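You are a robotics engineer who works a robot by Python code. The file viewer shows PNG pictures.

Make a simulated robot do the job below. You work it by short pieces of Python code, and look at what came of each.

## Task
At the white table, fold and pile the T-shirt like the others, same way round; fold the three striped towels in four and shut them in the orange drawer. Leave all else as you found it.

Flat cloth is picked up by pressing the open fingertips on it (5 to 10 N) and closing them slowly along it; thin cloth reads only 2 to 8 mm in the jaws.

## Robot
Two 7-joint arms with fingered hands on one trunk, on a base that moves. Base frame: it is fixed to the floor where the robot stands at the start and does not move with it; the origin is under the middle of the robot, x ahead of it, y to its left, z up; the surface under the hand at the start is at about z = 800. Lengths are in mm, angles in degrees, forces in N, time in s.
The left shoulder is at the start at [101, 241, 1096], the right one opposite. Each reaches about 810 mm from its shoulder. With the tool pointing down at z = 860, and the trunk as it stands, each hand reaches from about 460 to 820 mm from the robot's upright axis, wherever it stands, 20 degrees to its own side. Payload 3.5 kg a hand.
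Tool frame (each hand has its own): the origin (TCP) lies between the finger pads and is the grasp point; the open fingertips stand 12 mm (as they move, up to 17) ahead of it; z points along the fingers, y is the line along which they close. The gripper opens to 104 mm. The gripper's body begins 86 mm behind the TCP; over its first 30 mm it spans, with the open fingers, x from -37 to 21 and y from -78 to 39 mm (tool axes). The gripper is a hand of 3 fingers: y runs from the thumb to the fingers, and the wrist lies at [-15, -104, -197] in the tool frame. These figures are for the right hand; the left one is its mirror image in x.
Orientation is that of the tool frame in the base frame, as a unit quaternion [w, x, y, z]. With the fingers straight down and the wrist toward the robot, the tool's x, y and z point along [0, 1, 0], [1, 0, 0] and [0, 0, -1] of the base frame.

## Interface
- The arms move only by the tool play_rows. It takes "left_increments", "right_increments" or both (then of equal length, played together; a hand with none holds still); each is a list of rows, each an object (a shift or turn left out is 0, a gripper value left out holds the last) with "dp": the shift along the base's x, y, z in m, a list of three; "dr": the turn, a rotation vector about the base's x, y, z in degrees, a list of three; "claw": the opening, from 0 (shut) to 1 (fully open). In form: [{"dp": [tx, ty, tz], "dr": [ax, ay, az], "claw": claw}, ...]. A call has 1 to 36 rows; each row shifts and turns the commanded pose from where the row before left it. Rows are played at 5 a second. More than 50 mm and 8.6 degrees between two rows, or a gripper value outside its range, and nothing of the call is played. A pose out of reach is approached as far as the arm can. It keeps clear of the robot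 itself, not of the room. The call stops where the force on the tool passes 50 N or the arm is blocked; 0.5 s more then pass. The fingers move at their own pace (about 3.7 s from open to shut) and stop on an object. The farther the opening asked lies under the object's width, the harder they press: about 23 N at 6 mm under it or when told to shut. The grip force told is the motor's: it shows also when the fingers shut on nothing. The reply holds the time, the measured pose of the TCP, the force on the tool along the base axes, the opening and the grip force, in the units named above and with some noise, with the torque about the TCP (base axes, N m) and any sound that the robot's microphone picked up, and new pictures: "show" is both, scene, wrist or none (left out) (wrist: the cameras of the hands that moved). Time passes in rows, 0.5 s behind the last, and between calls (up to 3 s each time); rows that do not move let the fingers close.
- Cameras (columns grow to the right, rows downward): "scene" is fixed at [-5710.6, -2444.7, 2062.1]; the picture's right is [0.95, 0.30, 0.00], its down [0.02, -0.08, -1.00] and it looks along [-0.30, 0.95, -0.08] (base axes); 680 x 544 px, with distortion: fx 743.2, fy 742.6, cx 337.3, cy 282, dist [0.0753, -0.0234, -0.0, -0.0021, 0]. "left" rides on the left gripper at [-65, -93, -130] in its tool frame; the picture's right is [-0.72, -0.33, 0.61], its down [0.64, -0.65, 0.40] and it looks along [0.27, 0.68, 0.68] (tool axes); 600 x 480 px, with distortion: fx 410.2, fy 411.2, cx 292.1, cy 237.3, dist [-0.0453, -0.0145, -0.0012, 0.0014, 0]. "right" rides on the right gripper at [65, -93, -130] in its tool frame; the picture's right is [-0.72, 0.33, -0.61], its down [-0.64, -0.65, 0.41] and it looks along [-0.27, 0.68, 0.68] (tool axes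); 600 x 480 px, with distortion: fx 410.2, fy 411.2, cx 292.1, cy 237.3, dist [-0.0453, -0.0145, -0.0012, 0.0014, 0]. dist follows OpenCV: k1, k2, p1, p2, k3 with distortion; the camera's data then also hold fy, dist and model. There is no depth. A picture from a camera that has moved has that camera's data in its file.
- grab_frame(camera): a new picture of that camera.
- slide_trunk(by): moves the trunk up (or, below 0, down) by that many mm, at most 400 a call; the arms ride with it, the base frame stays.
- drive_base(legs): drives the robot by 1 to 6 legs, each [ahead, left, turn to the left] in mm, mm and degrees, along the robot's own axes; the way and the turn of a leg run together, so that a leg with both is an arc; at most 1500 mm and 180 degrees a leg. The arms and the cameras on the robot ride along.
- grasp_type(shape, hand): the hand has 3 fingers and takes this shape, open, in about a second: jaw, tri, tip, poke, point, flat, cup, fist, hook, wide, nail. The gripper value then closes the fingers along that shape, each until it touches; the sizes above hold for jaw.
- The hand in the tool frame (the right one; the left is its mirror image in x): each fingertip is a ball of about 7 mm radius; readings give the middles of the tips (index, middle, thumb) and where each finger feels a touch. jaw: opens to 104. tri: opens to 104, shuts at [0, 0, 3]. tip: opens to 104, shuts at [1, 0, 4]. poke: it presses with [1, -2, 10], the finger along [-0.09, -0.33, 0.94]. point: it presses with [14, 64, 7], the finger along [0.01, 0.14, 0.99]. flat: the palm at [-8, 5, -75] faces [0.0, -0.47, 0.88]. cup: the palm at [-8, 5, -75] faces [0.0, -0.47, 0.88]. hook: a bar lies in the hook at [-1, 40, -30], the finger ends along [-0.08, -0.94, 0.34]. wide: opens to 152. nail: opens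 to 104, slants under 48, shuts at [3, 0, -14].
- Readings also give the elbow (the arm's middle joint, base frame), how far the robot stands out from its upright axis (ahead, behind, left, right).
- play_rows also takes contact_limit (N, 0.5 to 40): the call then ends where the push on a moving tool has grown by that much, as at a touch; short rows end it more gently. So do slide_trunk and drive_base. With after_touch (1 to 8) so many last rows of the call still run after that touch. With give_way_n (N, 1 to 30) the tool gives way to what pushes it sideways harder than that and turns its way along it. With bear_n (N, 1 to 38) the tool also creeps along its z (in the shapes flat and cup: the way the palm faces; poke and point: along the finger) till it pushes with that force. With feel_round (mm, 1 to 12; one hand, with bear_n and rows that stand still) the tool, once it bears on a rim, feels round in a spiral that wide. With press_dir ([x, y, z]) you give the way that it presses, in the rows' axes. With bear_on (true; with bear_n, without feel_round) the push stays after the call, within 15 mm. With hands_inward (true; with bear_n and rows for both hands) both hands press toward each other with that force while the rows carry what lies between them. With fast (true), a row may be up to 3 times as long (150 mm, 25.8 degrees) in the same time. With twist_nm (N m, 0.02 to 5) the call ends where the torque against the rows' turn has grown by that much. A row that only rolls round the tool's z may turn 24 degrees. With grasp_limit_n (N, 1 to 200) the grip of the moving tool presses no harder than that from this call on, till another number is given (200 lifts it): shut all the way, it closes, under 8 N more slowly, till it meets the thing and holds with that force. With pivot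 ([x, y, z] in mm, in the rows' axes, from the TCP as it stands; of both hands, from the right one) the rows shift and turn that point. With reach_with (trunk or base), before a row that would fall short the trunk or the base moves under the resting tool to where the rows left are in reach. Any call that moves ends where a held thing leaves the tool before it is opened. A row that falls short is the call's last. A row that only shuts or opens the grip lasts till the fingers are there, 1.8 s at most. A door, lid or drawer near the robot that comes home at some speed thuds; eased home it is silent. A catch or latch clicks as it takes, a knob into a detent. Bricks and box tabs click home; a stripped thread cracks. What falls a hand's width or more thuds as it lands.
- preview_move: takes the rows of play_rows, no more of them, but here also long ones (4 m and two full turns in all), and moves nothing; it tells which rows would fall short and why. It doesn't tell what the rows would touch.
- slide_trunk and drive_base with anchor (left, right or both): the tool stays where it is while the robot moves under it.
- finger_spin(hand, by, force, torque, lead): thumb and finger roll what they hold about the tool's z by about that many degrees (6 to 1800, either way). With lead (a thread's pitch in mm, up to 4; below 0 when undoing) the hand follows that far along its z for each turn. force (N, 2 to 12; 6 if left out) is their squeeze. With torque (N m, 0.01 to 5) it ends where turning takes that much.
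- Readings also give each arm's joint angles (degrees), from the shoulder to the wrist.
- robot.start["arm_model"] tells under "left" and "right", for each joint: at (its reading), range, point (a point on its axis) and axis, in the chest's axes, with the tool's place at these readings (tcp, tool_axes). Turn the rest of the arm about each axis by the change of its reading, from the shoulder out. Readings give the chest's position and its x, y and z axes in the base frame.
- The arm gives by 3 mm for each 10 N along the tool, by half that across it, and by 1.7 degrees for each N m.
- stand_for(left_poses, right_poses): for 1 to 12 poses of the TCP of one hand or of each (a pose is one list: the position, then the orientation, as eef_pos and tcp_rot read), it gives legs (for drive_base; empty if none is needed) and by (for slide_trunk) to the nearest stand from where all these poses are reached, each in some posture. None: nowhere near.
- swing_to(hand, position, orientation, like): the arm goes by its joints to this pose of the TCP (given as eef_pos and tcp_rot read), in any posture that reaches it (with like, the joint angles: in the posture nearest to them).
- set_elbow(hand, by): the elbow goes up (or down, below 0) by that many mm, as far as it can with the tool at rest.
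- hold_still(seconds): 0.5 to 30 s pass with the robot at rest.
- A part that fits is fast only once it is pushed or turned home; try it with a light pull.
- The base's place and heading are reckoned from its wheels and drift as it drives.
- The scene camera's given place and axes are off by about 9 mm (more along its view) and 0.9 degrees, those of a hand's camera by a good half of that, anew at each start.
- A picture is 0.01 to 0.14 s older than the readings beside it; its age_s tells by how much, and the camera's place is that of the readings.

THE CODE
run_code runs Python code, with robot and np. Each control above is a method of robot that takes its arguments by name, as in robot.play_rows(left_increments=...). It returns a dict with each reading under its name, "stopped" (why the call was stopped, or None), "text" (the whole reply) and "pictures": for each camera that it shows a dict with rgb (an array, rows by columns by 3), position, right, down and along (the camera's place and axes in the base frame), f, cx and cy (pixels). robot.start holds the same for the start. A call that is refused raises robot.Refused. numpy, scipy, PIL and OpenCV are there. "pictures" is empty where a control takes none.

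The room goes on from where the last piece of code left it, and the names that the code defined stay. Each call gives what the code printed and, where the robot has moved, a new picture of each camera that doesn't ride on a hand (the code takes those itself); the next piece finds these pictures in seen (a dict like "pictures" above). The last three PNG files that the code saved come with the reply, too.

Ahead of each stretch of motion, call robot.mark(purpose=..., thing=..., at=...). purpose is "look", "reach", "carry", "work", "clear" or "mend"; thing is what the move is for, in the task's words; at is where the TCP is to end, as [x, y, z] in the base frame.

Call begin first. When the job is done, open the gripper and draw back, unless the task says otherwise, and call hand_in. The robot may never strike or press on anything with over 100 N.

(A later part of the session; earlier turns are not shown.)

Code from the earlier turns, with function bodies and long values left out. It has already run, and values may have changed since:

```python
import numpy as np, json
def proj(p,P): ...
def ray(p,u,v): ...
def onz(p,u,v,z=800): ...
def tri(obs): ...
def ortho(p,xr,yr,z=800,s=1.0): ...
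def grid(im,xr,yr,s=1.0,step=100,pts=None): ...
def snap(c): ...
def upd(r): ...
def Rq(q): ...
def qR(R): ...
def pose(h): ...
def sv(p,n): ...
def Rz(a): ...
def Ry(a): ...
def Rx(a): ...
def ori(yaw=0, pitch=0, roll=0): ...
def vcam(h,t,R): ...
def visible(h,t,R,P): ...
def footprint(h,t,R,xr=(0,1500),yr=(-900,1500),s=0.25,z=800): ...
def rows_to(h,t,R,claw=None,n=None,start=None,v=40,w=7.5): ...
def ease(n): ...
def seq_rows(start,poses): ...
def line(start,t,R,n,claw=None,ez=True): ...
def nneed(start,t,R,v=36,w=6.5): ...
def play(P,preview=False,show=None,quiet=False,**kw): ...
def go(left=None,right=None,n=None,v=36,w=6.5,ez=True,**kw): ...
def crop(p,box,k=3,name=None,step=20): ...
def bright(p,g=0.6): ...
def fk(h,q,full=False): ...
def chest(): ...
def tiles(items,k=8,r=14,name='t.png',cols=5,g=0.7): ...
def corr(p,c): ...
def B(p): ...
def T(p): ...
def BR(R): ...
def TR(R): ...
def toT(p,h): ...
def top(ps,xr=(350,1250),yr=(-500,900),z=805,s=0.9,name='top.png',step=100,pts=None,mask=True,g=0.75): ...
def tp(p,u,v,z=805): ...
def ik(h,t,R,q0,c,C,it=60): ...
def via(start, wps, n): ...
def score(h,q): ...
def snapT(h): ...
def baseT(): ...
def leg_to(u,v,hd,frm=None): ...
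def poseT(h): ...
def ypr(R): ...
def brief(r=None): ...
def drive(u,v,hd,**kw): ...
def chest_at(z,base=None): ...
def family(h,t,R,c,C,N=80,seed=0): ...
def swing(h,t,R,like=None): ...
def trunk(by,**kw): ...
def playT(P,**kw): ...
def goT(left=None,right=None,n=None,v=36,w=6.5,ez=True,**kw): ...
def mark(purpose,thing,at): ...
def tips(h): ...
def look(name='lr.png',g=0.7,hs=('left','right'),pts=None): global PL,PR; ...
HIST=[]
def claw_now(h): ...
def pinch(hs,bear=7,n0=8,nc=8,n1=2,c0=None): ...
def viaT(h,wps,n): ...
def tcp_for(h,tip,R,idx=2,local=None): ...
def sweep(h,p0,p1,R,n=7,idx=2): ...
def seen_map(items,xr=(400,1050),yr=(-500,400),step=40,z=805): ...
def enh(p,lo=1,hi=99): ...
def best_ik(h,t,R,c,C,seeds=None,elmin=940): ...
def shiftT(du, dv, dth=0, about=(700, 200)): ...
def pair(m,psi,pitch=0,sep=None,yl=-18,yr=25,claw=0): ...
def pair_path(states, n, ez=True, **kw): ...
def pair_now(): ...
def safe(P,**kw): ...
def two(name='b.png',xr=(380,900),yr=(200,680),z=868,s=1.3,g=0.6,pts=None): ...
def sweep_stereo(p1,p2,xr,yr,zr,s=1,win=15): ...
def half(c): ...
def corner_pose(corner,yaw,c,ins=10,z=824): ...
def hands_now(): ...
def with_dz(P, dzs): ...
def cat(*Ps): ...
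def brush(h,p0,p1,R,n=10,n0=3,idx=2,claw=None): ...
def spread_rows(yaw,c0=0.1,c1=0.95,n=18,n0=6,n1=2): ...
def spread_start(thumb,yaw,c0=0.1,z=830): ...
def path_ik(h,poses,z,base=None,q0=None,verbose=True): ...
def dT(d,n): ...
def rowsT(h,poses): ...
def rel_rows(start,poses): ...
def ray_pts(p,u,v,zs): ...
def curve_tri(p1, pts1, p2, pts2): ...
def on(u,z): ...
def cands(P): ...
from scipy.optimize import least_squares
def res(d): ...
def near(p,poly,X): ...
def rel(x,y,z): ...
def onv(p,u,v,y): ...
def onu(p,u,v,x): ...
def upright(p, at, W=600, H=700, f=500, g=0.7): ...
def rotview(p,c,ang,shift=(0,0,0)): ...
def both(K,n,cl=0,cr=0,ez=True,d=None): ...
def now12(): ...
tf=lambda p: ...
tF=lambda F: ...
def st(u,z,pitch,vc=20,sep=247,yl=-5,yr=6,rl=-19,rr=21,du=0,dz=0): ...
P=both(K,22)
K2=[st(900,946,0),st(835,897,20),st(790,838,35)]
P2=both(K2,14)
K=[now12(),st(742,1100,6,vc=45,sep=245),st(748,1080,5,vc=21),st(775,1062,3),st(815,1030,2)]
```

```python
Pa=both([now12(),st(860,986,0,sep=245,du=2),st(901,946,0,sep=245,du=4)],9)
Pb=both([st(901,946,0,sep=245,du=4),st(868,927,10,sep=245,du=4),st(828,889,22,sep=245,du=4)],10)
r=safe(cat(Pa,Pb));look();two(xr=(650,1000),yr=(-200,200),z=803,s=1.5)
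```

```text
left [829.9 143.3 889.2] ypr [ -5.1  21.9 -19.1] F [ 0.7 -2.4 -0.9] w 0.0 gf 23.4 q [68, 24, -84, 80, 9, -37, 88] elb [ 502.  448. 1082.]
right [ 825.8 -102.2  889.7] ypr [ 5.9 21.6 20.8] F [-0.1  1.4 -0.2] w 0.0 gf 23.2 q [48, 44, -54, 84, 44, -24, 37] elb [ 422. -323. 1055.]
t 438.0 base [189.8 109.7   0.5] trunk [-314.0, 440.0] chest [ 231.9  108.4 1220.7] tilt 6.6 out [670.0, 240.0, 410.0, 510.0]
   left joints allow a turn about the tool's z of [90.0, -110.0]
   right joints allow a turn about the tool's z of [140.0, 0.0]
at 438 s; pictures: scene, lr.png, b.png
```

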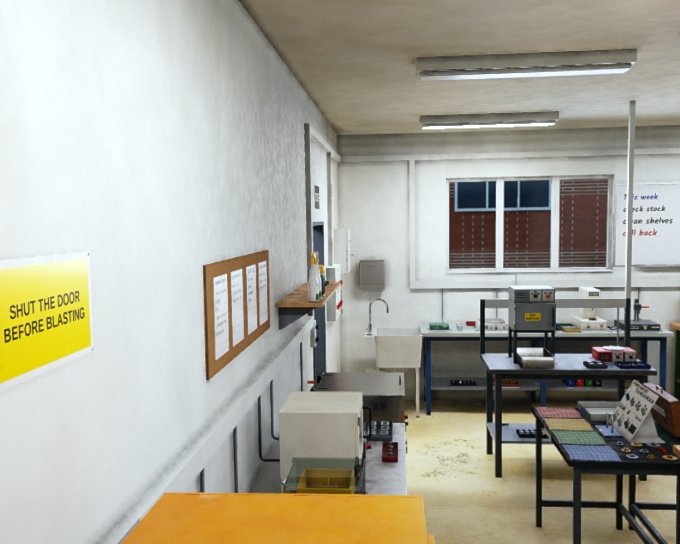

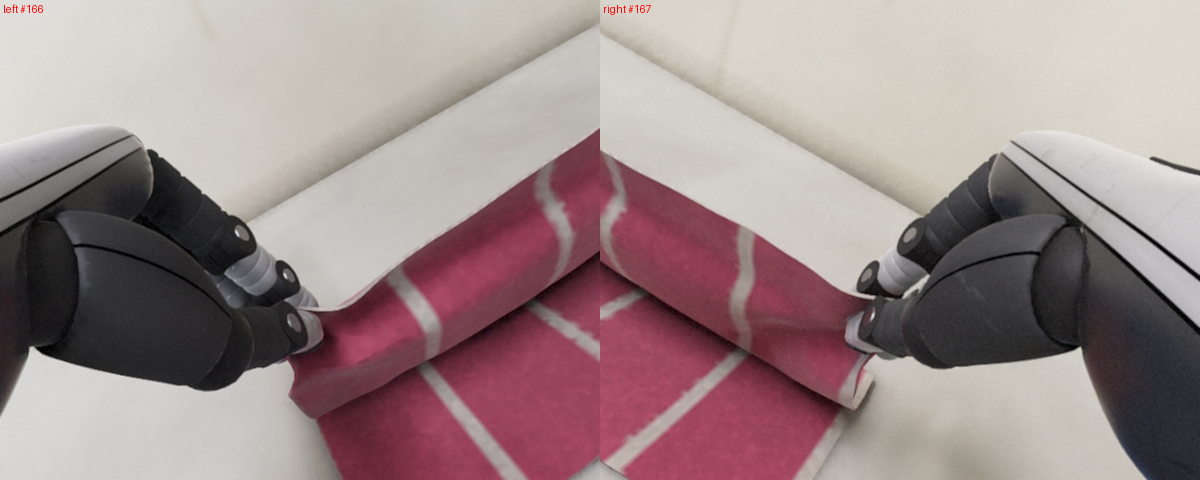

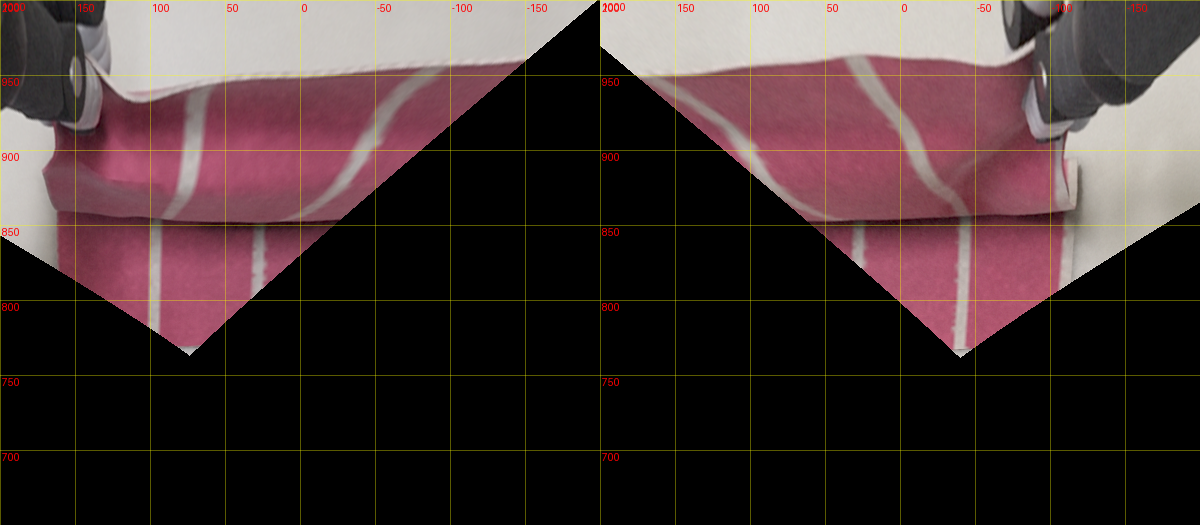

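```python
crop(bright(PR,.5),(200,320,310,480),6,'a.png',step=10);crop(bright(PL,.5),(260,320,380,480),6,'c.png',step=10)
for uv in[(273,378),(266,372),(255,409),(262,395),(250,400),(243,385)]:print(uv,onv(PR,*uv,-112).round(),onv(PR,*uv,-116).round(),onz(PR,*uv,803).round(),onz(PR,*uv,815).round())
print(PR['position'])
```

```text
(273, 378) [ 798. -112.  891.] [ 861. -116.  832.] [ 891. -118.  803.] [ 879. -117.  815.]
(266, 372) [ 888. -112.  808.] [1002. -116.  700.] [ 893. -112.  803.] [ 880. -112.  815.]
(255, 409) [ 793. -112.  880.] [ 852. -116.  814.] [ 862. -117.  803.] [ 851. -116.  815.]
(262, 395) [ 801. -112.  879.] [ 865. -116.  813.] [ 874. -117.  803.] [ 863. -116.  815.]
(250, 400) [ 876. -112.  792.] [ 983. -116.  676.] [ 866. -112.  803.] [ 855. -111.  815.]
(243, 385) [-189. -112. 1907.] [-692. -116. 2430.] [ 873. -104.  803.] [ 861. -104.  815.]
[ 689.1 -105.   994.2]
at 438 s; pictures: a.png, c.png
```

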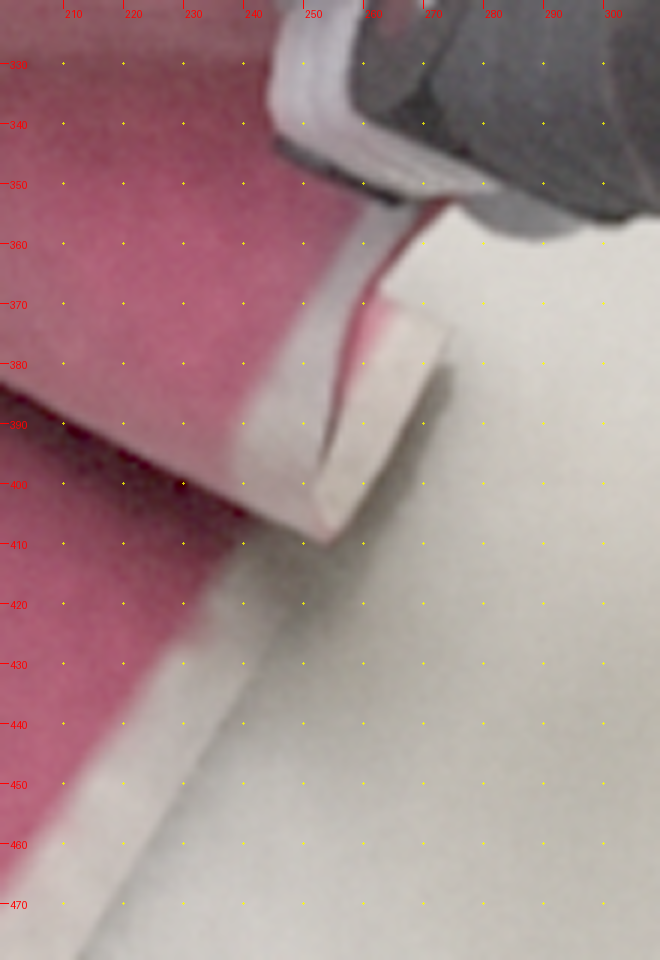

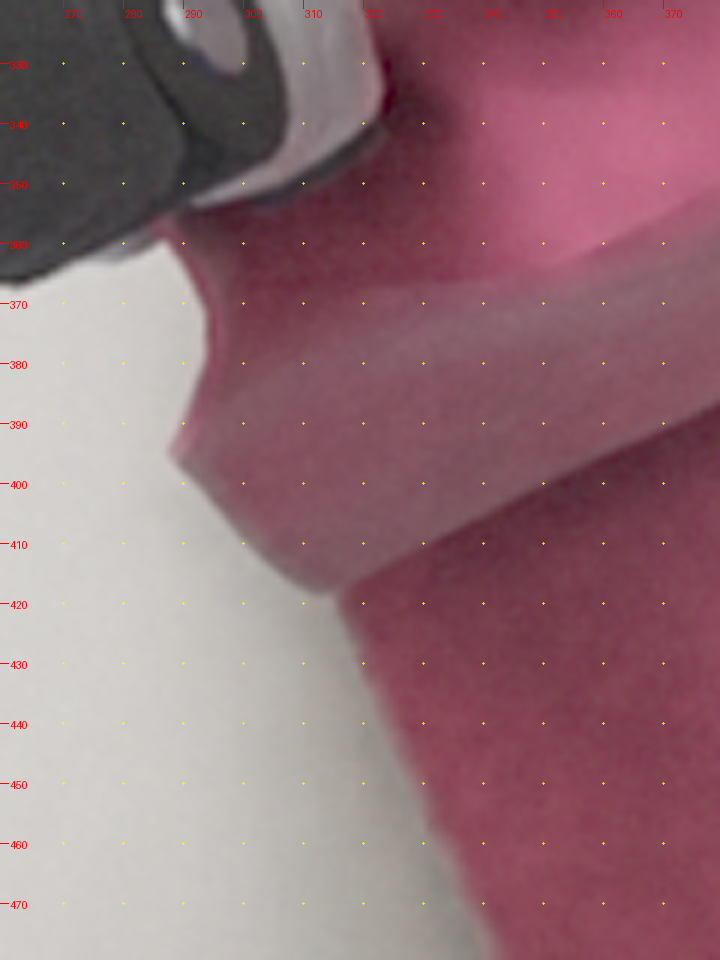

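```python
mark('mend','pink striped towel: move the first fold to the middle',[922,143,927])
Pa=both([now12(),st(872,920,10,sep=245,du=4),st(922,927,0,sep=245,du=4)],9)
Pb=both([st(922,927,0,sep=245,du=4),st(885,916,12,sep=245,du=4),st(835,886,24,sep=245,du=4)],10)
r=safe(cat(Pa,Pb));look();two(xr=(650,1000),yr=(-200,200),z=803,s=1.5)
```

```text
NOT PLAYED: left hand would fall short: row 8, 9 (row 8: the arm is stretched; short by 5.0 mm and 1.0 degrees; another posture of the arm reaches the last pose; with reach_with the robot looks for a place from which the rows are in reach)
right hand would fall short: row 9 (row 9: the arm is stretched; short by 3.0 mm and 1.0 degrees; another posture of the arm reaches the last pose; with reach_with the robot looks for a place from which the rows are in reach)
left fingertips at the last pose, as now bent (base frame): [[800.0, 304.0, 885.0], [791.0, 319.0, 879.0], [791.0, 306.0, 882.0]]
right fingertips at the last pose, as now bent (base frame): [[846.0, 82.0, 885.0], [851.0, 63.0, 879.0], [844.0, 72.0, 881.0]]
Traceback (most recent call last):
  File "code152", line 4, in <module>
    r=safe(cat(Pa,Pb));look();two(xr=(650,1000),yr=(-200,200),z=803,s=1.5)
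  File "code50", line 28, in safe
    if 'every row' not in r['text']: print('NOT PLAYED:',r['text']);raise RuntimeError('out of reach')
                                                                    ^^^^^^^^^^^^^^^^^^^^^^^^^^^^^^^^^^
RuntimeError: out of reach
at 438 s; pictures: scene
```

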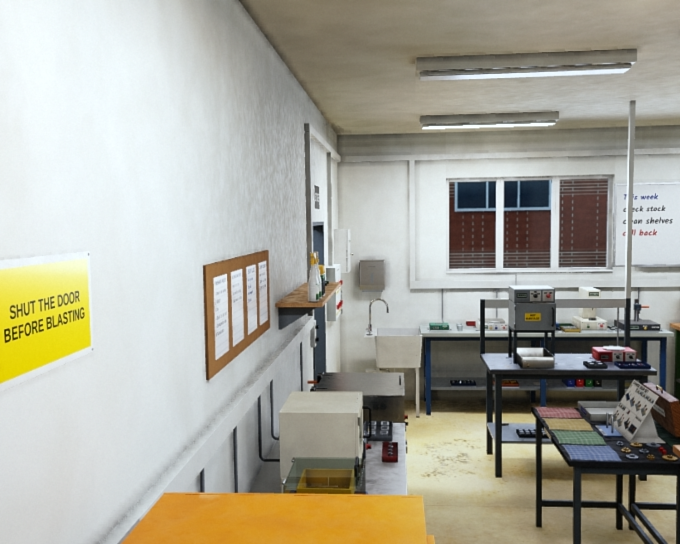

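```python
Pa=both([now12(),st(872,920,16,sep=245,du=4),st(922,927,12,sep=245,du=4)],9)
Pb=both([st(922,927,12,sep=245,du=4),st(885,916,18,sep=245,du=4),st(835,886,26,sep=245,du=4)],10)
r=safe(cat(Pa,Pb));look();two(xr=(650,1000),yr=(-200,200),z=803,s=1.5)
```

```text
left [836.7 142.2 885.2] ypr [ -4.7  26.  -19.1] F [ 0.5 -2.2 -0.8] w 0.0 gf 22.9 q [66, 24, -84, 79, -1, -35, 94] elb [ 499.  445. 1072.]
right [ 833.5 -102.6  885.8] ypr [ 6.3 26.1 20.8] F [-0.3  1.  -0.4] w 0.0 gf 23.1 q [46, 43, -52, 82, 42, -19, 35] elb [ 419. -318. 1045.]
t 442.4 base [189.8 109.7   0.5] trunk [-314.0, 440.0] chest [ 232.3  108.4 1219.2] tilt 6.7 out [680.0, 240.0, 400.0, 500.0]
   left joints allow a turn about the tool's z of [90.0, -120.0]
   right joints allow a turn about the tool's z of [150.0, 0.0]
at 442 s; pictures: scene, lr.png, b.png
```

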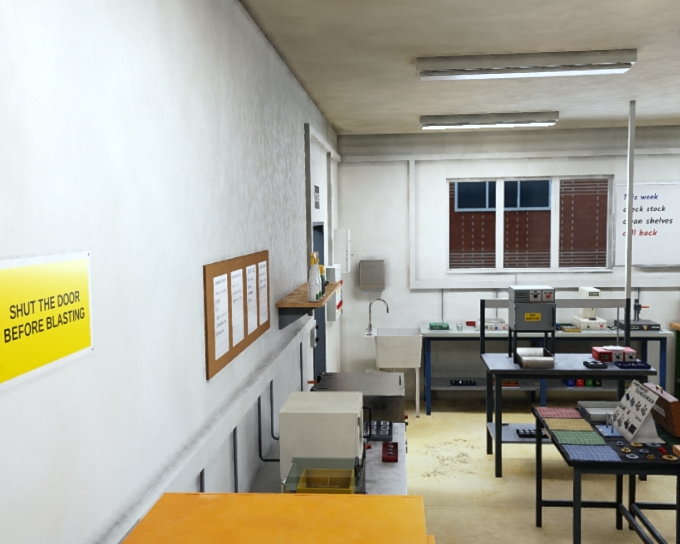

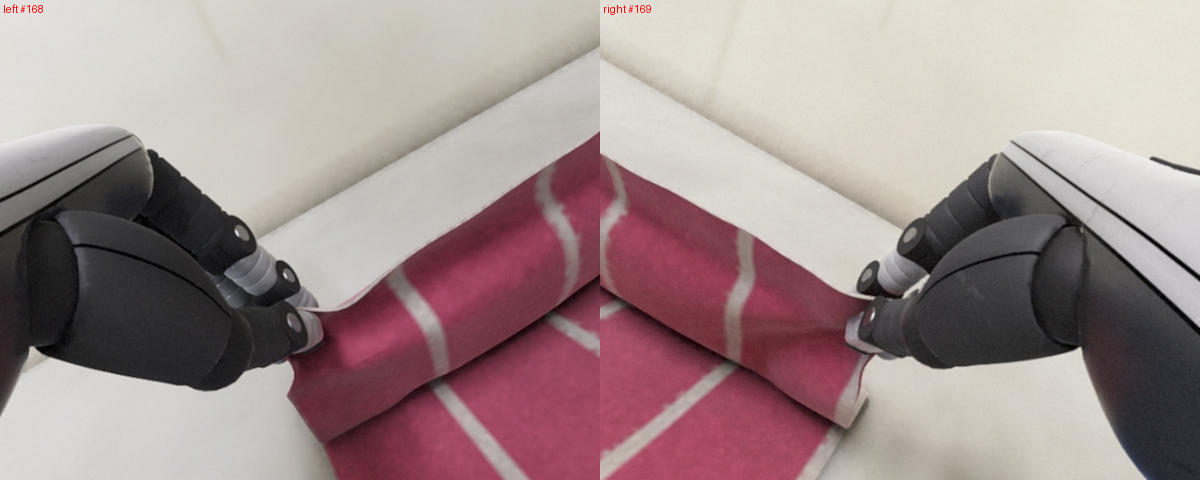

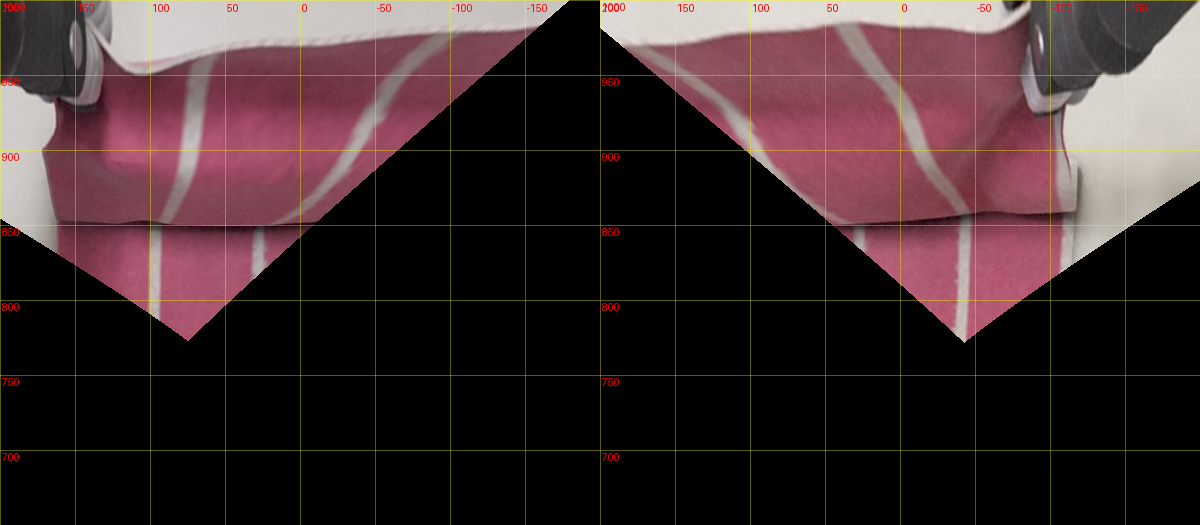

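```python
def stripe_pts(p,poly,n=30):
    # refine a polyline onto the bright stripe
    im=p['rgb'].astype(float);w=im[:,:,1];P=np.array(poly,float);d=np.r_[0,np.cumsum(np.linalg.norm(np.diff(P,axis=0),axis=1))];out=[]
    from scipy.ndimage import map_coordinates
    for s in np.linspace(0,d[-1],n):
        k=min(len(P)-2,np.searchsorted(d,s,side='right')-1);t=(P[k+1]-P[k])/(d[k+1]-d[k]);q=P[k]+t*(s-d[k]);nn=np.array([-t[1],t[0]]);a=np.arange(-12,12.1,.5)
        v=map_coordinates(w,[q[1]+a*nn[1],q[0]+a*nn[0]],order=1,mode='nearest');v=np.clip(v-(v.min()+v.max())/2,0,None);out.append(q+nn*(a@v)/v.sum())
    return np.array(out)
for L,Rr,pl,pr in[(HIST[166],HIST[167],[(550,163),(543,190),(560,215),(566,250),(556,277)],[(5,160),(15,190),(20,210),(6,230),(8,255)]),(HIST[168],HIST[169],[(550,168),(543,195),(565,225),(574,260),(562,298)],[(5,162),(17,190),(16,215),(3,240),(6,280)])]:
    a=stripe_pts(L,pl,12);X=np.array([onv(L,*q,27) for q in a]);print(X.round()[:,[0,2]].tolist(),np.linalg.norm(np.diff(X,axis=0),axis=1).sum())
L=HIST[162];a=stripe_pts(L,[(521,157),(528,195),(553,238),(548,275),(521,340),(530,390),(538,428)],25);X=np.array([onv(L,*q,101) for q in a]);print(X.round()[:,[0,2]].tolist(),np.linalg.norm(np.diff(X,axis=0),axis=1).sum())
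```

```text
[[821.0, 899.0], [822.0, 893.0], [823.0, 887.0], [823.0, 882.0], [821.0, 878.0], [819.0, 874.0], [817.0, 870.0], [816.0, 865.0], [817.0, 859.0], [819.0, 852.0], [822.0, 844.0], [827.0, 835.0]] 68.0212722576498
[[828.0, 893.0], [828.0, 887.0], [830.0, 880.0], [829.0, 875.0], [827.0, 870.0], [824.0, 866.0], [823.0, 861.0], [822.0, 855.0], [823.0, 848.0], [826.0, 840.0], [830.0, 831.0], [836.0, 821.0]] 77.00654103255522
[[770.0, 1117.0], [767.0, 1113.0], [766.0, 1107.0], [764.0, 1102.0], [761.0, 1098.0], [758.0, 1094.0], [754.0, 1090.0], [752.0, 1085.0], [750.0, 1079.0], [749.0, 1072.0], [751.0, 1062.0], [753.0, 1051.0], [757.0, 1039.0], [761.0, 1026.0], [763.0, 1012.0], [765.0, 997.0], [770.0, 979.0], [769.0, 964.0], [768.0, 949.0], [765.0, 938.0], [762.0, 926.0], [760.0, 910.0], [757.0, 895.0], [753.0, 880.0], [745.0, 876.0]] 256.3637354671278
at 442 s; pictures: none, as the robot has not moved
```

```python
mark('work','pink striped towel: first fold',[774,143,827])
P=both([now12(),st(798,856,35,sep=245,du=4,vc=21),st(772,828,41,sep=245,du=4,rl=-16,rr=17,vc=21)],9)
r=safe(P);look();two(xr=(650,1000),yr=(-200,200),z=803,s=1.5)
```

```text
left [774.6 143.2 828.7] ypr [ -5.5  41.3 -15.8] F [-0.2 -3.4 -1.5] w 0.0 gf 22.9 q [44, 24, -77, 83, -48, -40, 114] elb [430. 446. 993.]
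right [ 769.9 -101.7  827.5] ypr [ 6.  40.9 17.5] F [ 0.1  1.5 -0.5] w 0.0 gf 23.3 q [15, 31, -26, 87, 16, -3, 30] elb [ 319. -278.  960.]
t 444.7 base [189.8 109.7   0.5] trunk [-314.0, 440.0] chest [ 232.2  108.2 1219.6] tilt 6.7 out [600.0, 240.0, 410.0, 460.0]
   left joints allow a turn about the tool's z of [100.0, -170.0]
   right joints allow a turn about the tool's z of [40.0, -280.0]
at 445 s; pictures: scene, lr.png, b.png
```

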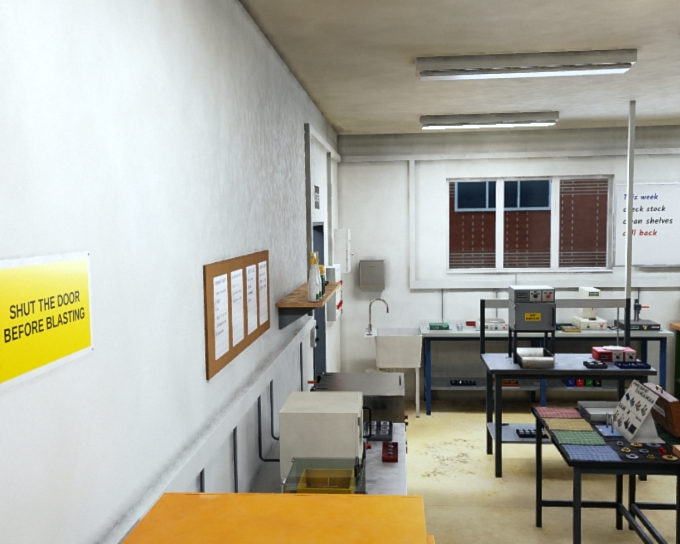

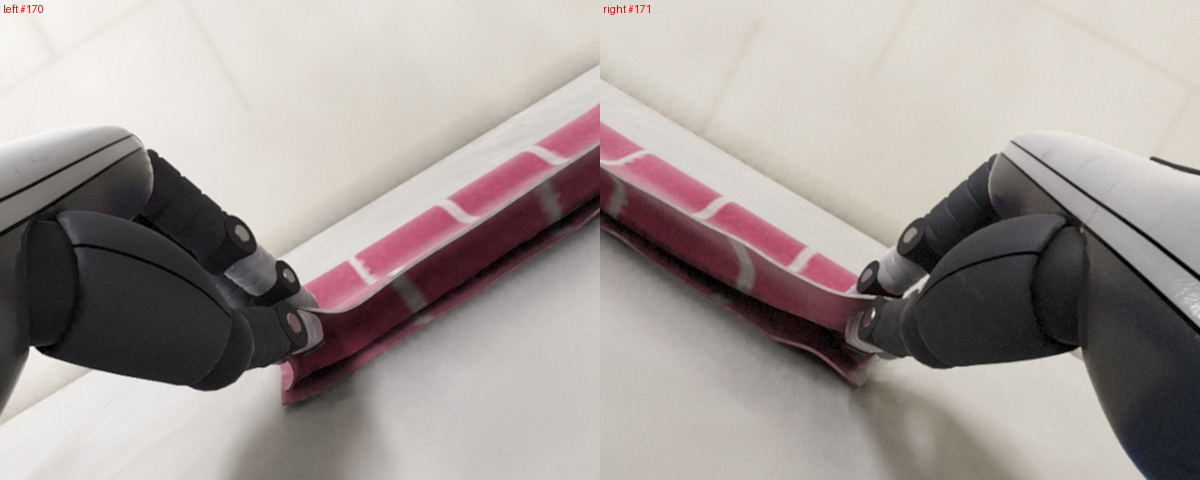

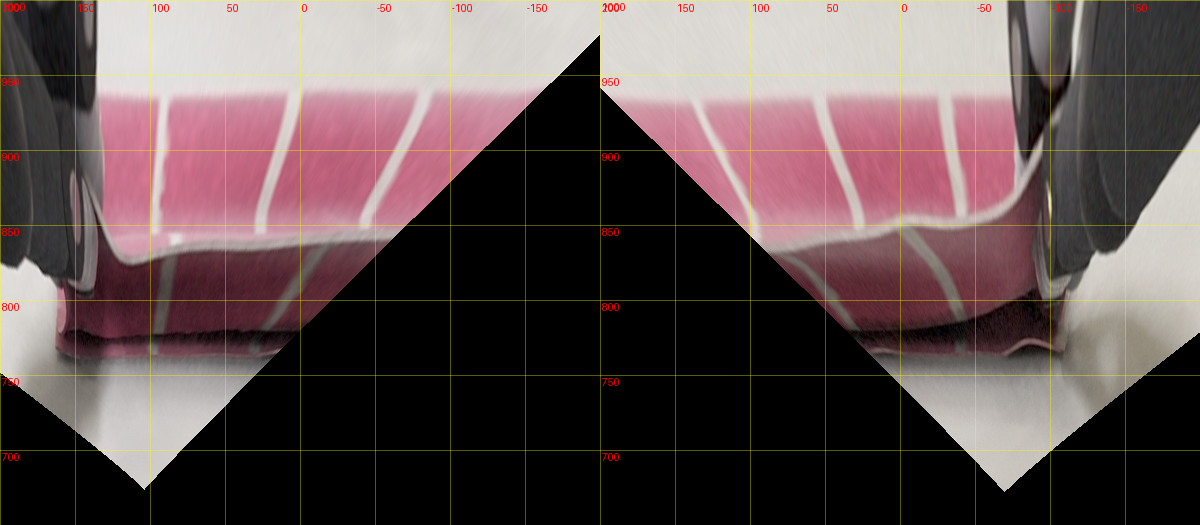

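```python
kw=dict(sep=245,du=4,rl=-16,rr=17,vc=21)
Pa=both([now12(),st(757,824,42,**kw)],4)
mark('clear','pink striped towel',[700,160,920])
Pb=both([st(757,824,42,**kw),st(753,828,42,**kw)],4,cl=0.2,cr=0.2,ez=False)
Pc=both([st(753,828,42,**kw),st(728,838,40,**dict(kw,sep=255)),st(700,880,25,**dict(kw,sep=265,rl=-10,rr=10)),st(705,935,5,**dict(kw,sep=270,rl=-5,rr=5,yl=-15,yr=15))],14,cl=0.25,cr=0.25)
r=safe(cat(Pa,Pb,Pc));look();two(xr=(650,1000),yr=(-200,200),z=806,s=1.5)
```

```text
left [707.3 157.1 934. ] ypr [-14.9   4.9  -4.7] F [-0.2 -0.9 -0.4] w 26.9 gf 0.1 q [67, 30, -73, 109, 32, -73, 62] elb [ 493.  476. 1089.]
right [ 702.8 -113.7  935.5] ypr [14.9  5.   4.8] F [-0.6  0.1 -0.6] w 24.6 gf 0.0 q [32, 41, -24, 116, 40, -75, 24] elb [ 378. -321. 1017.]
t 449.8 base [189.8 109.7   0.5] trunk [-314.0, 440.0] chest [ 232.   108.2 1220.5] tilt 6.7 out [580.0, 240.0, 430.0, 510.0]
   left joints allow a turn about the tool's z of [160.0, -130.0]
   right joints allow a turn about the tool's z of [60.0, -190.0]
at 450 s; pictures: scene, lr.png, b.png
```

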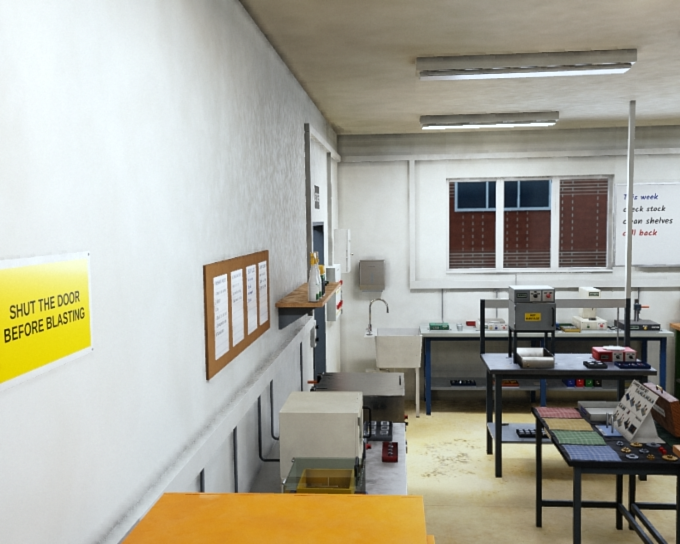

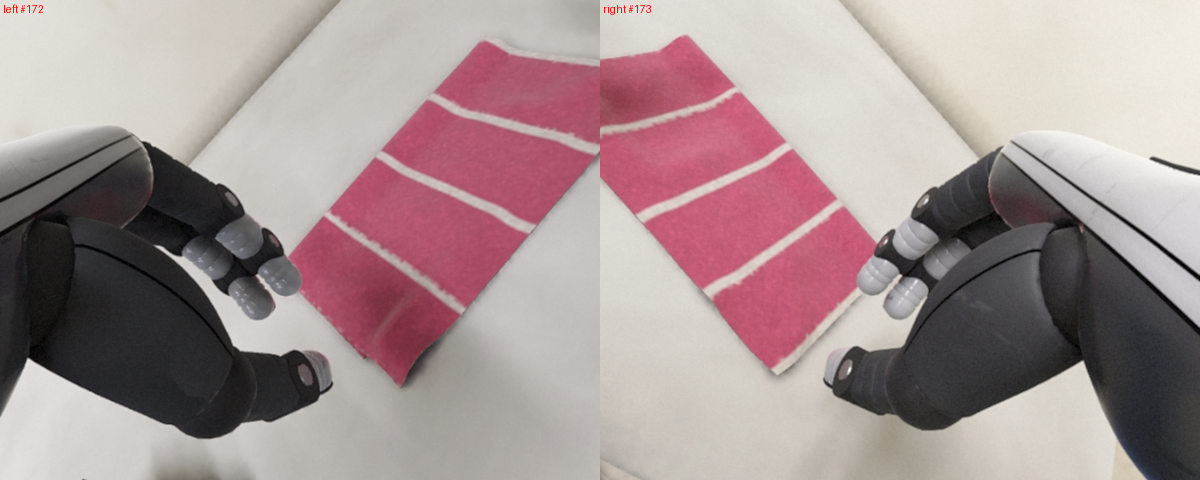

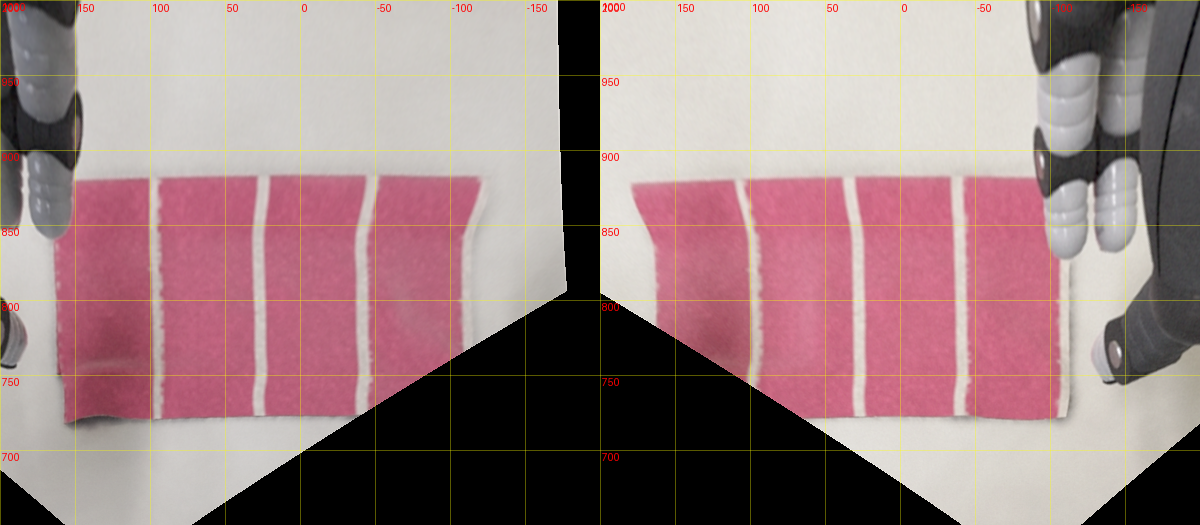

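```python
PINK=dict(u0=722,u1=872,v0=-113,v1=163,vc=26)
Q=[[857,605,810],[830,811,810],[925,650,815],[780,720,810],[890,760,810]]
for t,R in[([735,610,985],ori(45,0)),([740,690,940],ori(28,0)),([720,700,960],ori(25,0)),([730,600,985],ori(40,0))]:
    p=vcam('left',t,R);print(t,p['position'].round(),[np.round(proj(p,np.array(q))).tolist() for q in Q])
mark('reach','purple striped towel',[735,610,985])
r=safe({'left':viaT('left',[(rel(530,140,985),ori(12,3),0.5),(rel(550,250,990),ori(42,0),0.5)],13)})
r=drive(185,360,0)
look('a.png',hs=('left',));PA=PL
```

```text
[735, 610, 985] [ 715.  499. 1115.] [[480.0, 228.0], [281.0, 251.0], [437.0, 157.0], [337.0, 305.0], [332.0, 200.0]]
[740, 690, 940] [ 689.  589. 1070.] [[529.0, 178.0], [283.0, 280.0], [445.0, 124.0], [377.0, 319.0], [331.0, 206.0]]
[720, 700, 960] [ 663.  602. 1090.] [[531.0, 163.0], [301.0, 272.0], [449.0, 119.0], [396.0, 300.0], [344.0, 200.0]]
[730, 600, 985] [ 701.  491. 1115.] [[454.0, 223.0], [266.0, 262.0], [410.0, 160.0], [324.0, 309.0], [313.0, 209.0]]
left [737.5 363.9 990.4] ypr [42.1 -0.4  0. ] F [-0.1 -0.2 -0.1] w 50.6 gf 0.0 q [72, 39, -62, 104, 35, -108, 89] elb [ 483.  520. 1124.]
right [ 702.7 -113.8  935.7] ypr [14.9  5.1  4.8] F [-0.1  0.1 -0.6] w 24.6 gf 0.1 q [32, 41, -24, 116, 40, -75, 25] elb [ 379. -322. 1016.]
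t 452.9 base [189.8 109.7   0.5] trunk [-314.0, 440.0] chest [ 232.3  108.1 1219. ] tilt 6.7 out [600.0, 240.0, 480.0, 510.0]
   left joints allow a turn about the tool's z of [180.0, -110.0]
left [734.4 612.1 989.8] ypr [41.7 -0.3  0. ] F [ 0.   0.  -0.1] w 50.6 gf 0.1 q [72, 39, -62, 104, 35, -108, 89] elb [ 481.  770. 1123.]
right [696.7 134.8 935.6] ypr [14.5  5.1  4.9] F [-0.4  0.1 -0.5] w 24.6 gf 0.0 q [32, 41, -24, 116, 40, -75, 25] elb [ 372.  -72. 1016.]
t 455.1 base [182.9 360.3   0.3] trunk [-313.0, 441.0] chest [ 228.   359.7 1219. ] tilt 6.7 out [600.0, 240.0, 480.0, 510.0]
at 455 s; pictures: scene, a.png
```

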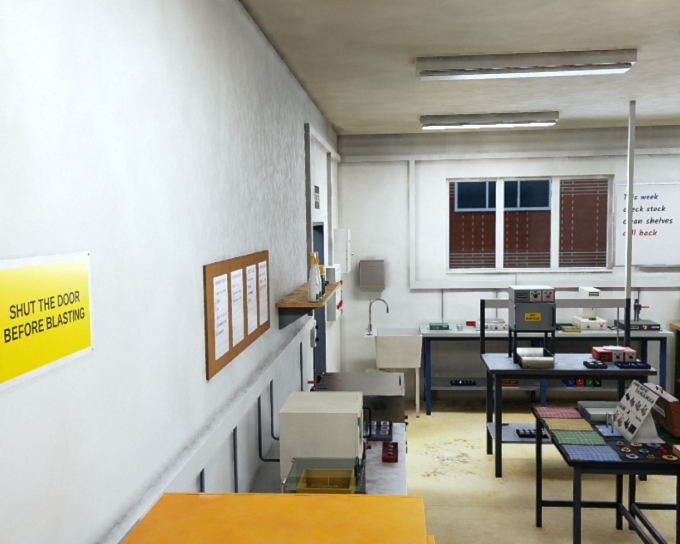

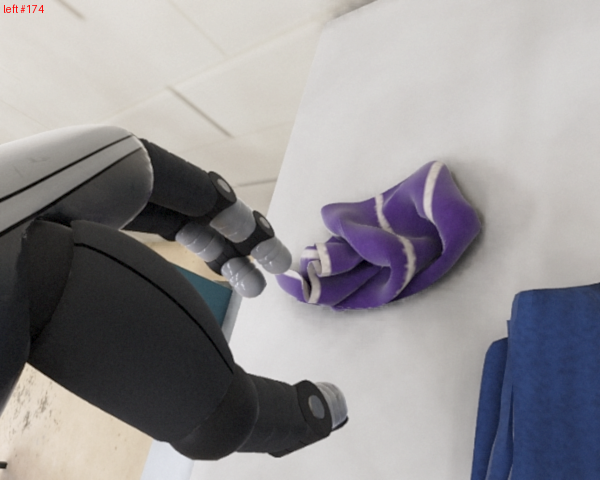

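```python
r=goT(left=([745,735,905],ori(22,12),0.5));look('c.png',hs=('left',));PB=PL
crop(bright(PA,.55),(265,145,495,325),5,'a.png')
```

```text
left [745.8 734.2 904.5] ypr [22.2 12.1  0.1] F [-0.1 -0.4  0.2] w 50.6 gf 0.1 q [56, 62, -65, 106, 21, -66, 76] elb [ 381.  854. 1117.]
right [696.7 134.8 935.5] ypr [14.5  5.1  4.9] F [-0.3 -0.   0.1] w 24.6 gf 0.0 q [32, 41, -24, 116, 40, -75, 25] elb [ 372.  -71. 1016.]
t 457.1 base [182.9 360.7   0.3] trunk [-313.0, 441.0] chest [ 227.9  359.7 1219. ] tilt 6.7 out [610.0, 240.0, 570.0, 510.0]
   left joints allow a turn about the tool's z of [50.0, -140.0]
at 457 s; pictures: scene, c.png, a.png
```

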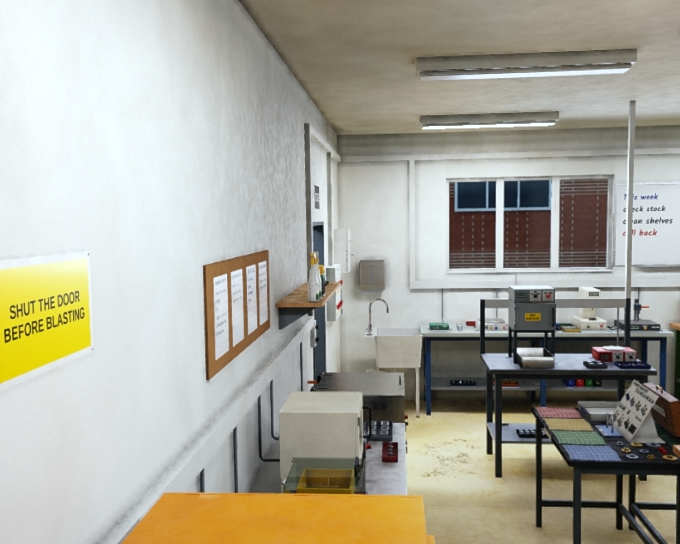

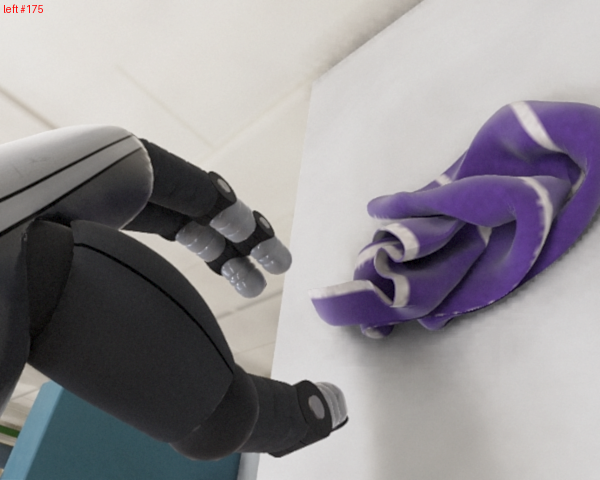

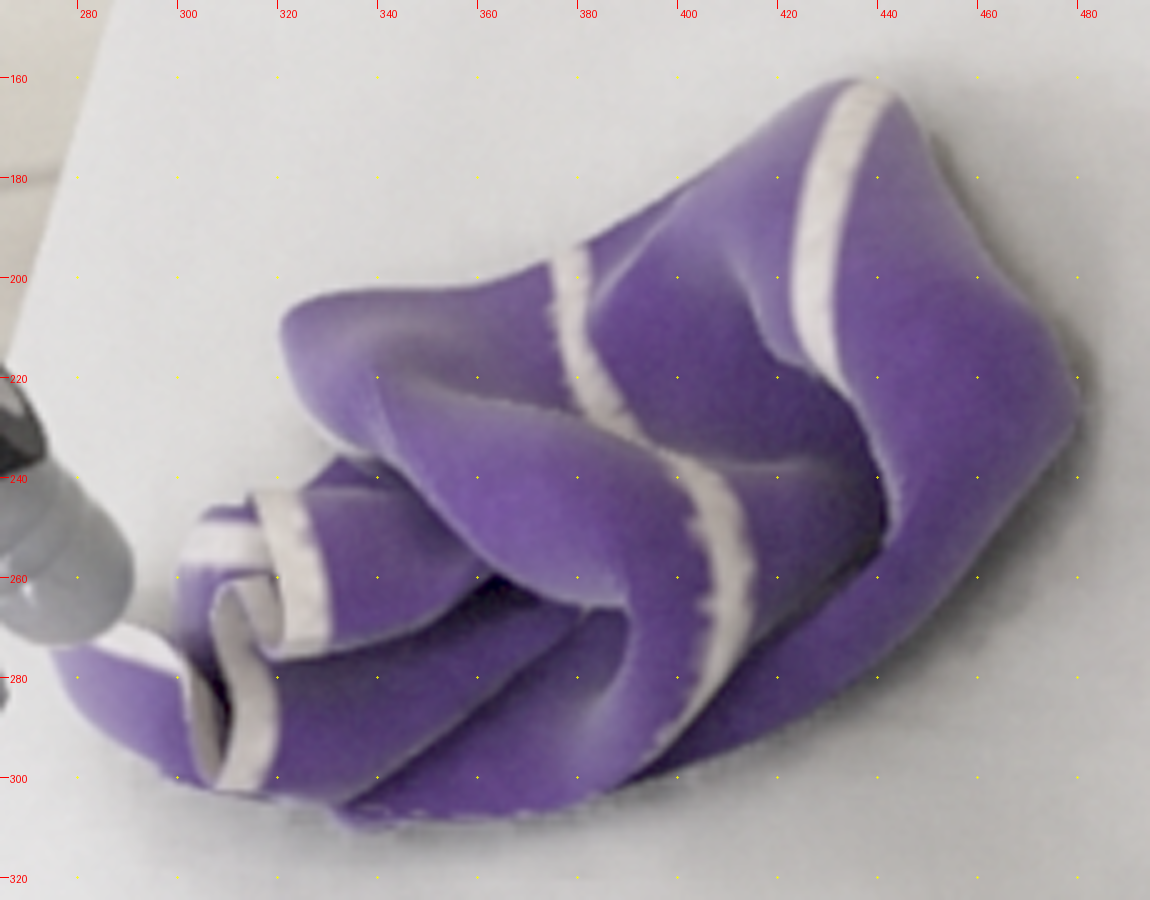

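```python
crop(bright(PB,.55),(295,190,500,350),6,'a.png',step=10)
crop(bright(HIST[132],.55),(345,0,530,75),6,'c.png',step=10);crop(bright(HIST[133],.55),(305,0,470,60),6,'d.png',step=10)
```

```text
at 457 s; pictures: a.png, c.png, d.png
```

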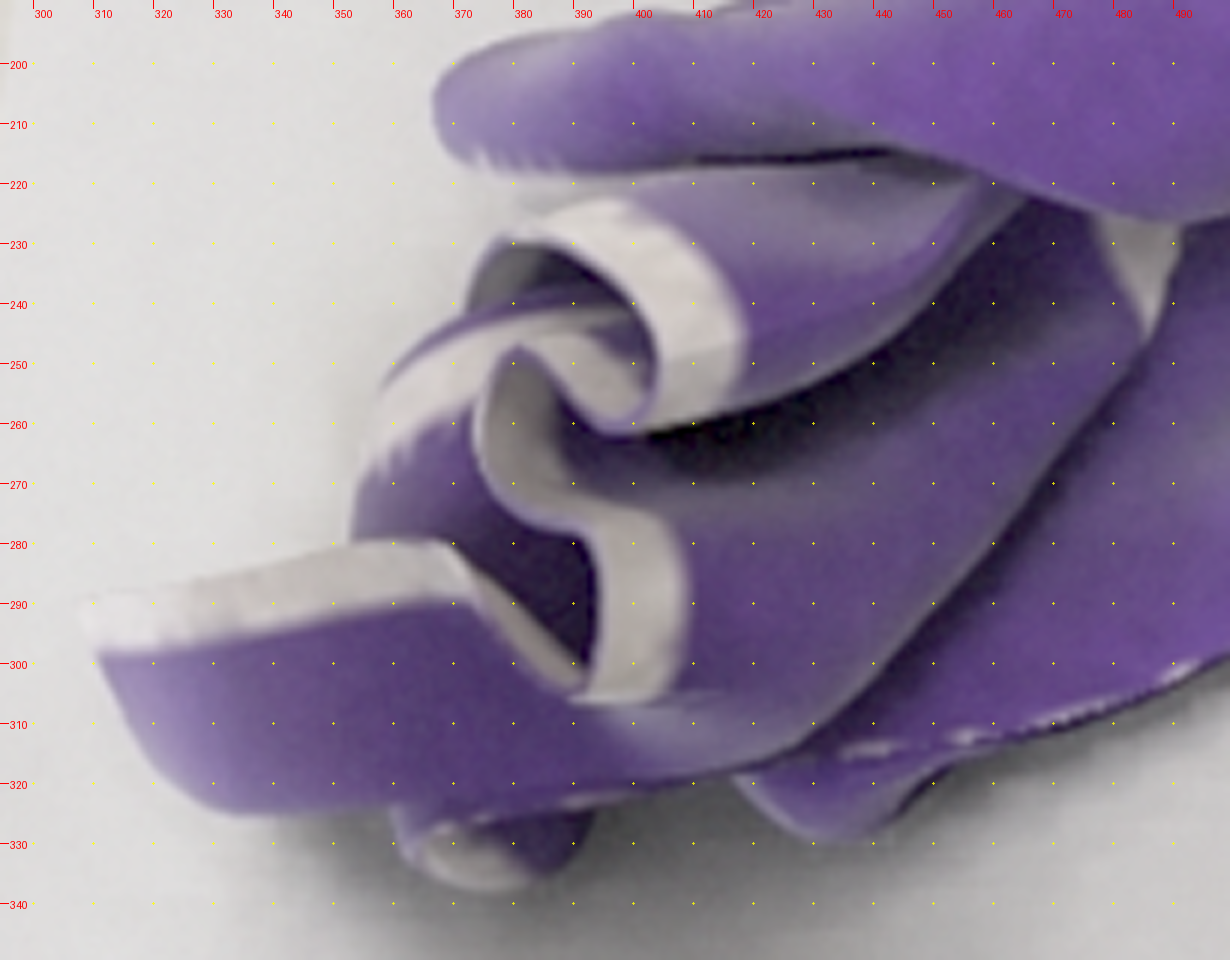

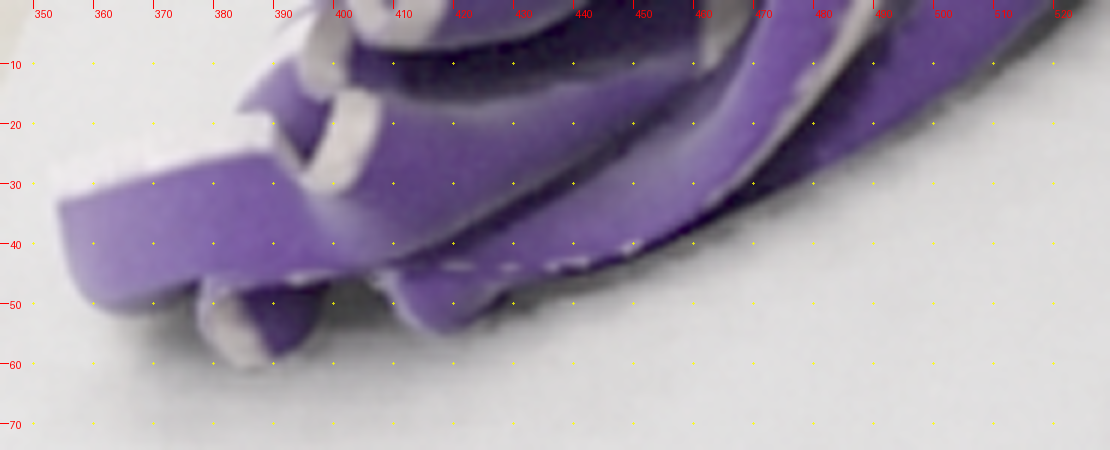

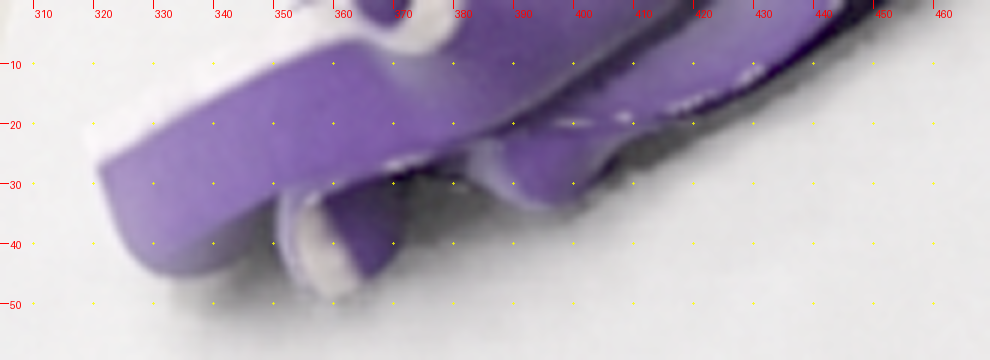

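```python
p2,p3=dict(HIST[132]),dict(HIST[133])
M={'V':[(307,302),(391,306),(396,30),(367,8)],'wbend':[(302,279),(370,285),(388,23),None],'cs':[None,(310.5,298),(354,33),(321,27)],'corner':[None,(307,289),(352.5,27.5),(318.5,21)],'knob':[None,(373,336),(386,59),(360,48)],'knob2':[(337,309),(433,329),(418,54),(394,33)],'loop':[(318,276),(398,261),(405,7),None],'top':[(314,243),(381,229),None,None]}
def tr4(d,k):
    q2,q3=dict(p2),dict(p3)
    for q in(q2,q3):q['position']=np.array(q['position'])+[d[0],d[1],0]
    obs=[(p,*uv) for p,uv in zip((PA,PB,q2,q3),M[k]) if uv];X,e=tri(obs);return X,np.ravel([np.array(proj(p,X))-[u,v] for p,u,v in obs])
s=least_squares(lambda d:np.concatenate([tr4(d,k)[1] for k in('V','wbend','cs','knob2','loop','corner')]),[0,0]);print(s.x)
for k in M:print(k,*[a.round(1) for a in tr4(s.x,k)])
q3=dict(p3);q3['position']=np.array(q3['position'])+[*s.x,0]
curve_tri(PB,[(307,289),(310.5,298),(315,309),(320,318),(332,325)],q3,[(318.5,21),(321,27),(324,37),(328,44),(335,46)])
curve_tri(PB,[(310.5,298),(330,296),(350,292),(370,289)],PA,[(275,272),(286,275),(302,280)])
print([onz(PB,u,v,801).round() for u,v in[(311,85),(280,300),(258,470)]])
```

```text
[-2.2 -5.1]
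V [779.2 723.1 845.2] [ 0.4 -0.3 -1.3  0.2 -2.2  0.4  2.7 -0.6]
wbend [800.9 738.7 839.6] [ 0.9  0.1 -0.9  0.8 -0.2 -0.6]
cs [817.9 793.1 827.9] [ 0.8  0.2 -0.  -0.2 -0.4  0. ]
corner [823.3 794.1 831.8] [ 0.1  0.5  0.3 -0.6 -0.2  0.3]
knob [791.2 758.4 803.2] [ 2.6 -0.8 -1.   0.3 -0.6 -0. ]
knob2 [783.7 718.  806.2] [ 0.6  0.6  0.7 -2.1 -1.7 -0.1  0.7  0.7]
loop [800.6 713.7 850.5] [ 0.1  0.  -0.7  0.5  0.4 -0.3]
top [830.4 724.5 850.1] [ 1.8  1.1 -3.  -1. ]
(307, 289) [823. 794. 832.] 0.3
(310.5, 298) [815. 791. 832.] 0.0
(315, 309) [809. 790. 827.] 0.1
(320, 318) [805. 790. 821.] 0.1
(332, 325) [802. 787. 812.] 0.1
(310.5, 298) [810. 785. 837.] 5.9
(330, 296) [807. 770. 836.] 0.1
(350, 292) [803. 754. 838.] 0.3
(370, 289) [800. 740. 837.] 1.5
[array([1203.,  847.,  801.]), array([852., 853., 801.]), array([719., 854., 801.])]
at 457 s; pictures: none, as the robot has not moved
```

```python
for yw,pt in[(-15,0),(-15,-8),(-8,-8),(0,-10)]:
    Rg=ori(yw,pt);tg=np.array([812,777,821.])
    P=viaT('left',[([800,772,880],ori(yw+6,pt+3),0.35),(tg,Rg,0.35)],12);r=playT({'left':P},preview=True)
    path_ik('left',[(tg,Rg)],1219)
```

```text
every row is in reach
left fingertips at the last pose, as now bent (base frame): [[659.0, 917.0, 817.0], [660.0, 934.0, 817.0], [593.0, 926.0, 819.0]]
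[812. 777. 821.] [-15.  -0.   0.] err 0 [ 69.  46. -78.  48.  95. -35. -22.] [ 453.  798. 1113.]
every row is in reach
left fingertips at the last pose, as now bent (base frame): [[658.0, 917.0, 813.0], [659.0, 934.0, 813.0], [592.0, 926.0, 823.0]]
[812. 777. 821.] [-15.  -8.   0.] err 0 [ 71.  38. -74.  36.  90. -47. -25.] [ 479.  767. 1114.]
every row is in reach
left fingertips at the last pose, as now bent (base frame): [[659.0, 921.0, 813.0], [657.0, 938.0, 813.0], [592.0, 922.0, 823.0]]
[812. 777. 821.] [-8. -8.  0.] err 0 [ 70.  40. -73.  41.  83. -46. -11.] [ 472.  775. 1113.]
every row is in reach
left fingertips at the last pose, as now bent (base frame): [[659.0, 925.0, 812.0], [655.0, 942.0, 812.0], [593.0, 917.0, 825.0]]
[812. 777. 821.] [  0. -10.   0.] err 0 [ 70.  39. -72.  42.  75. -48.   2.] [ 475.  770. 1111.]
at 457 s; pictures: scene
```

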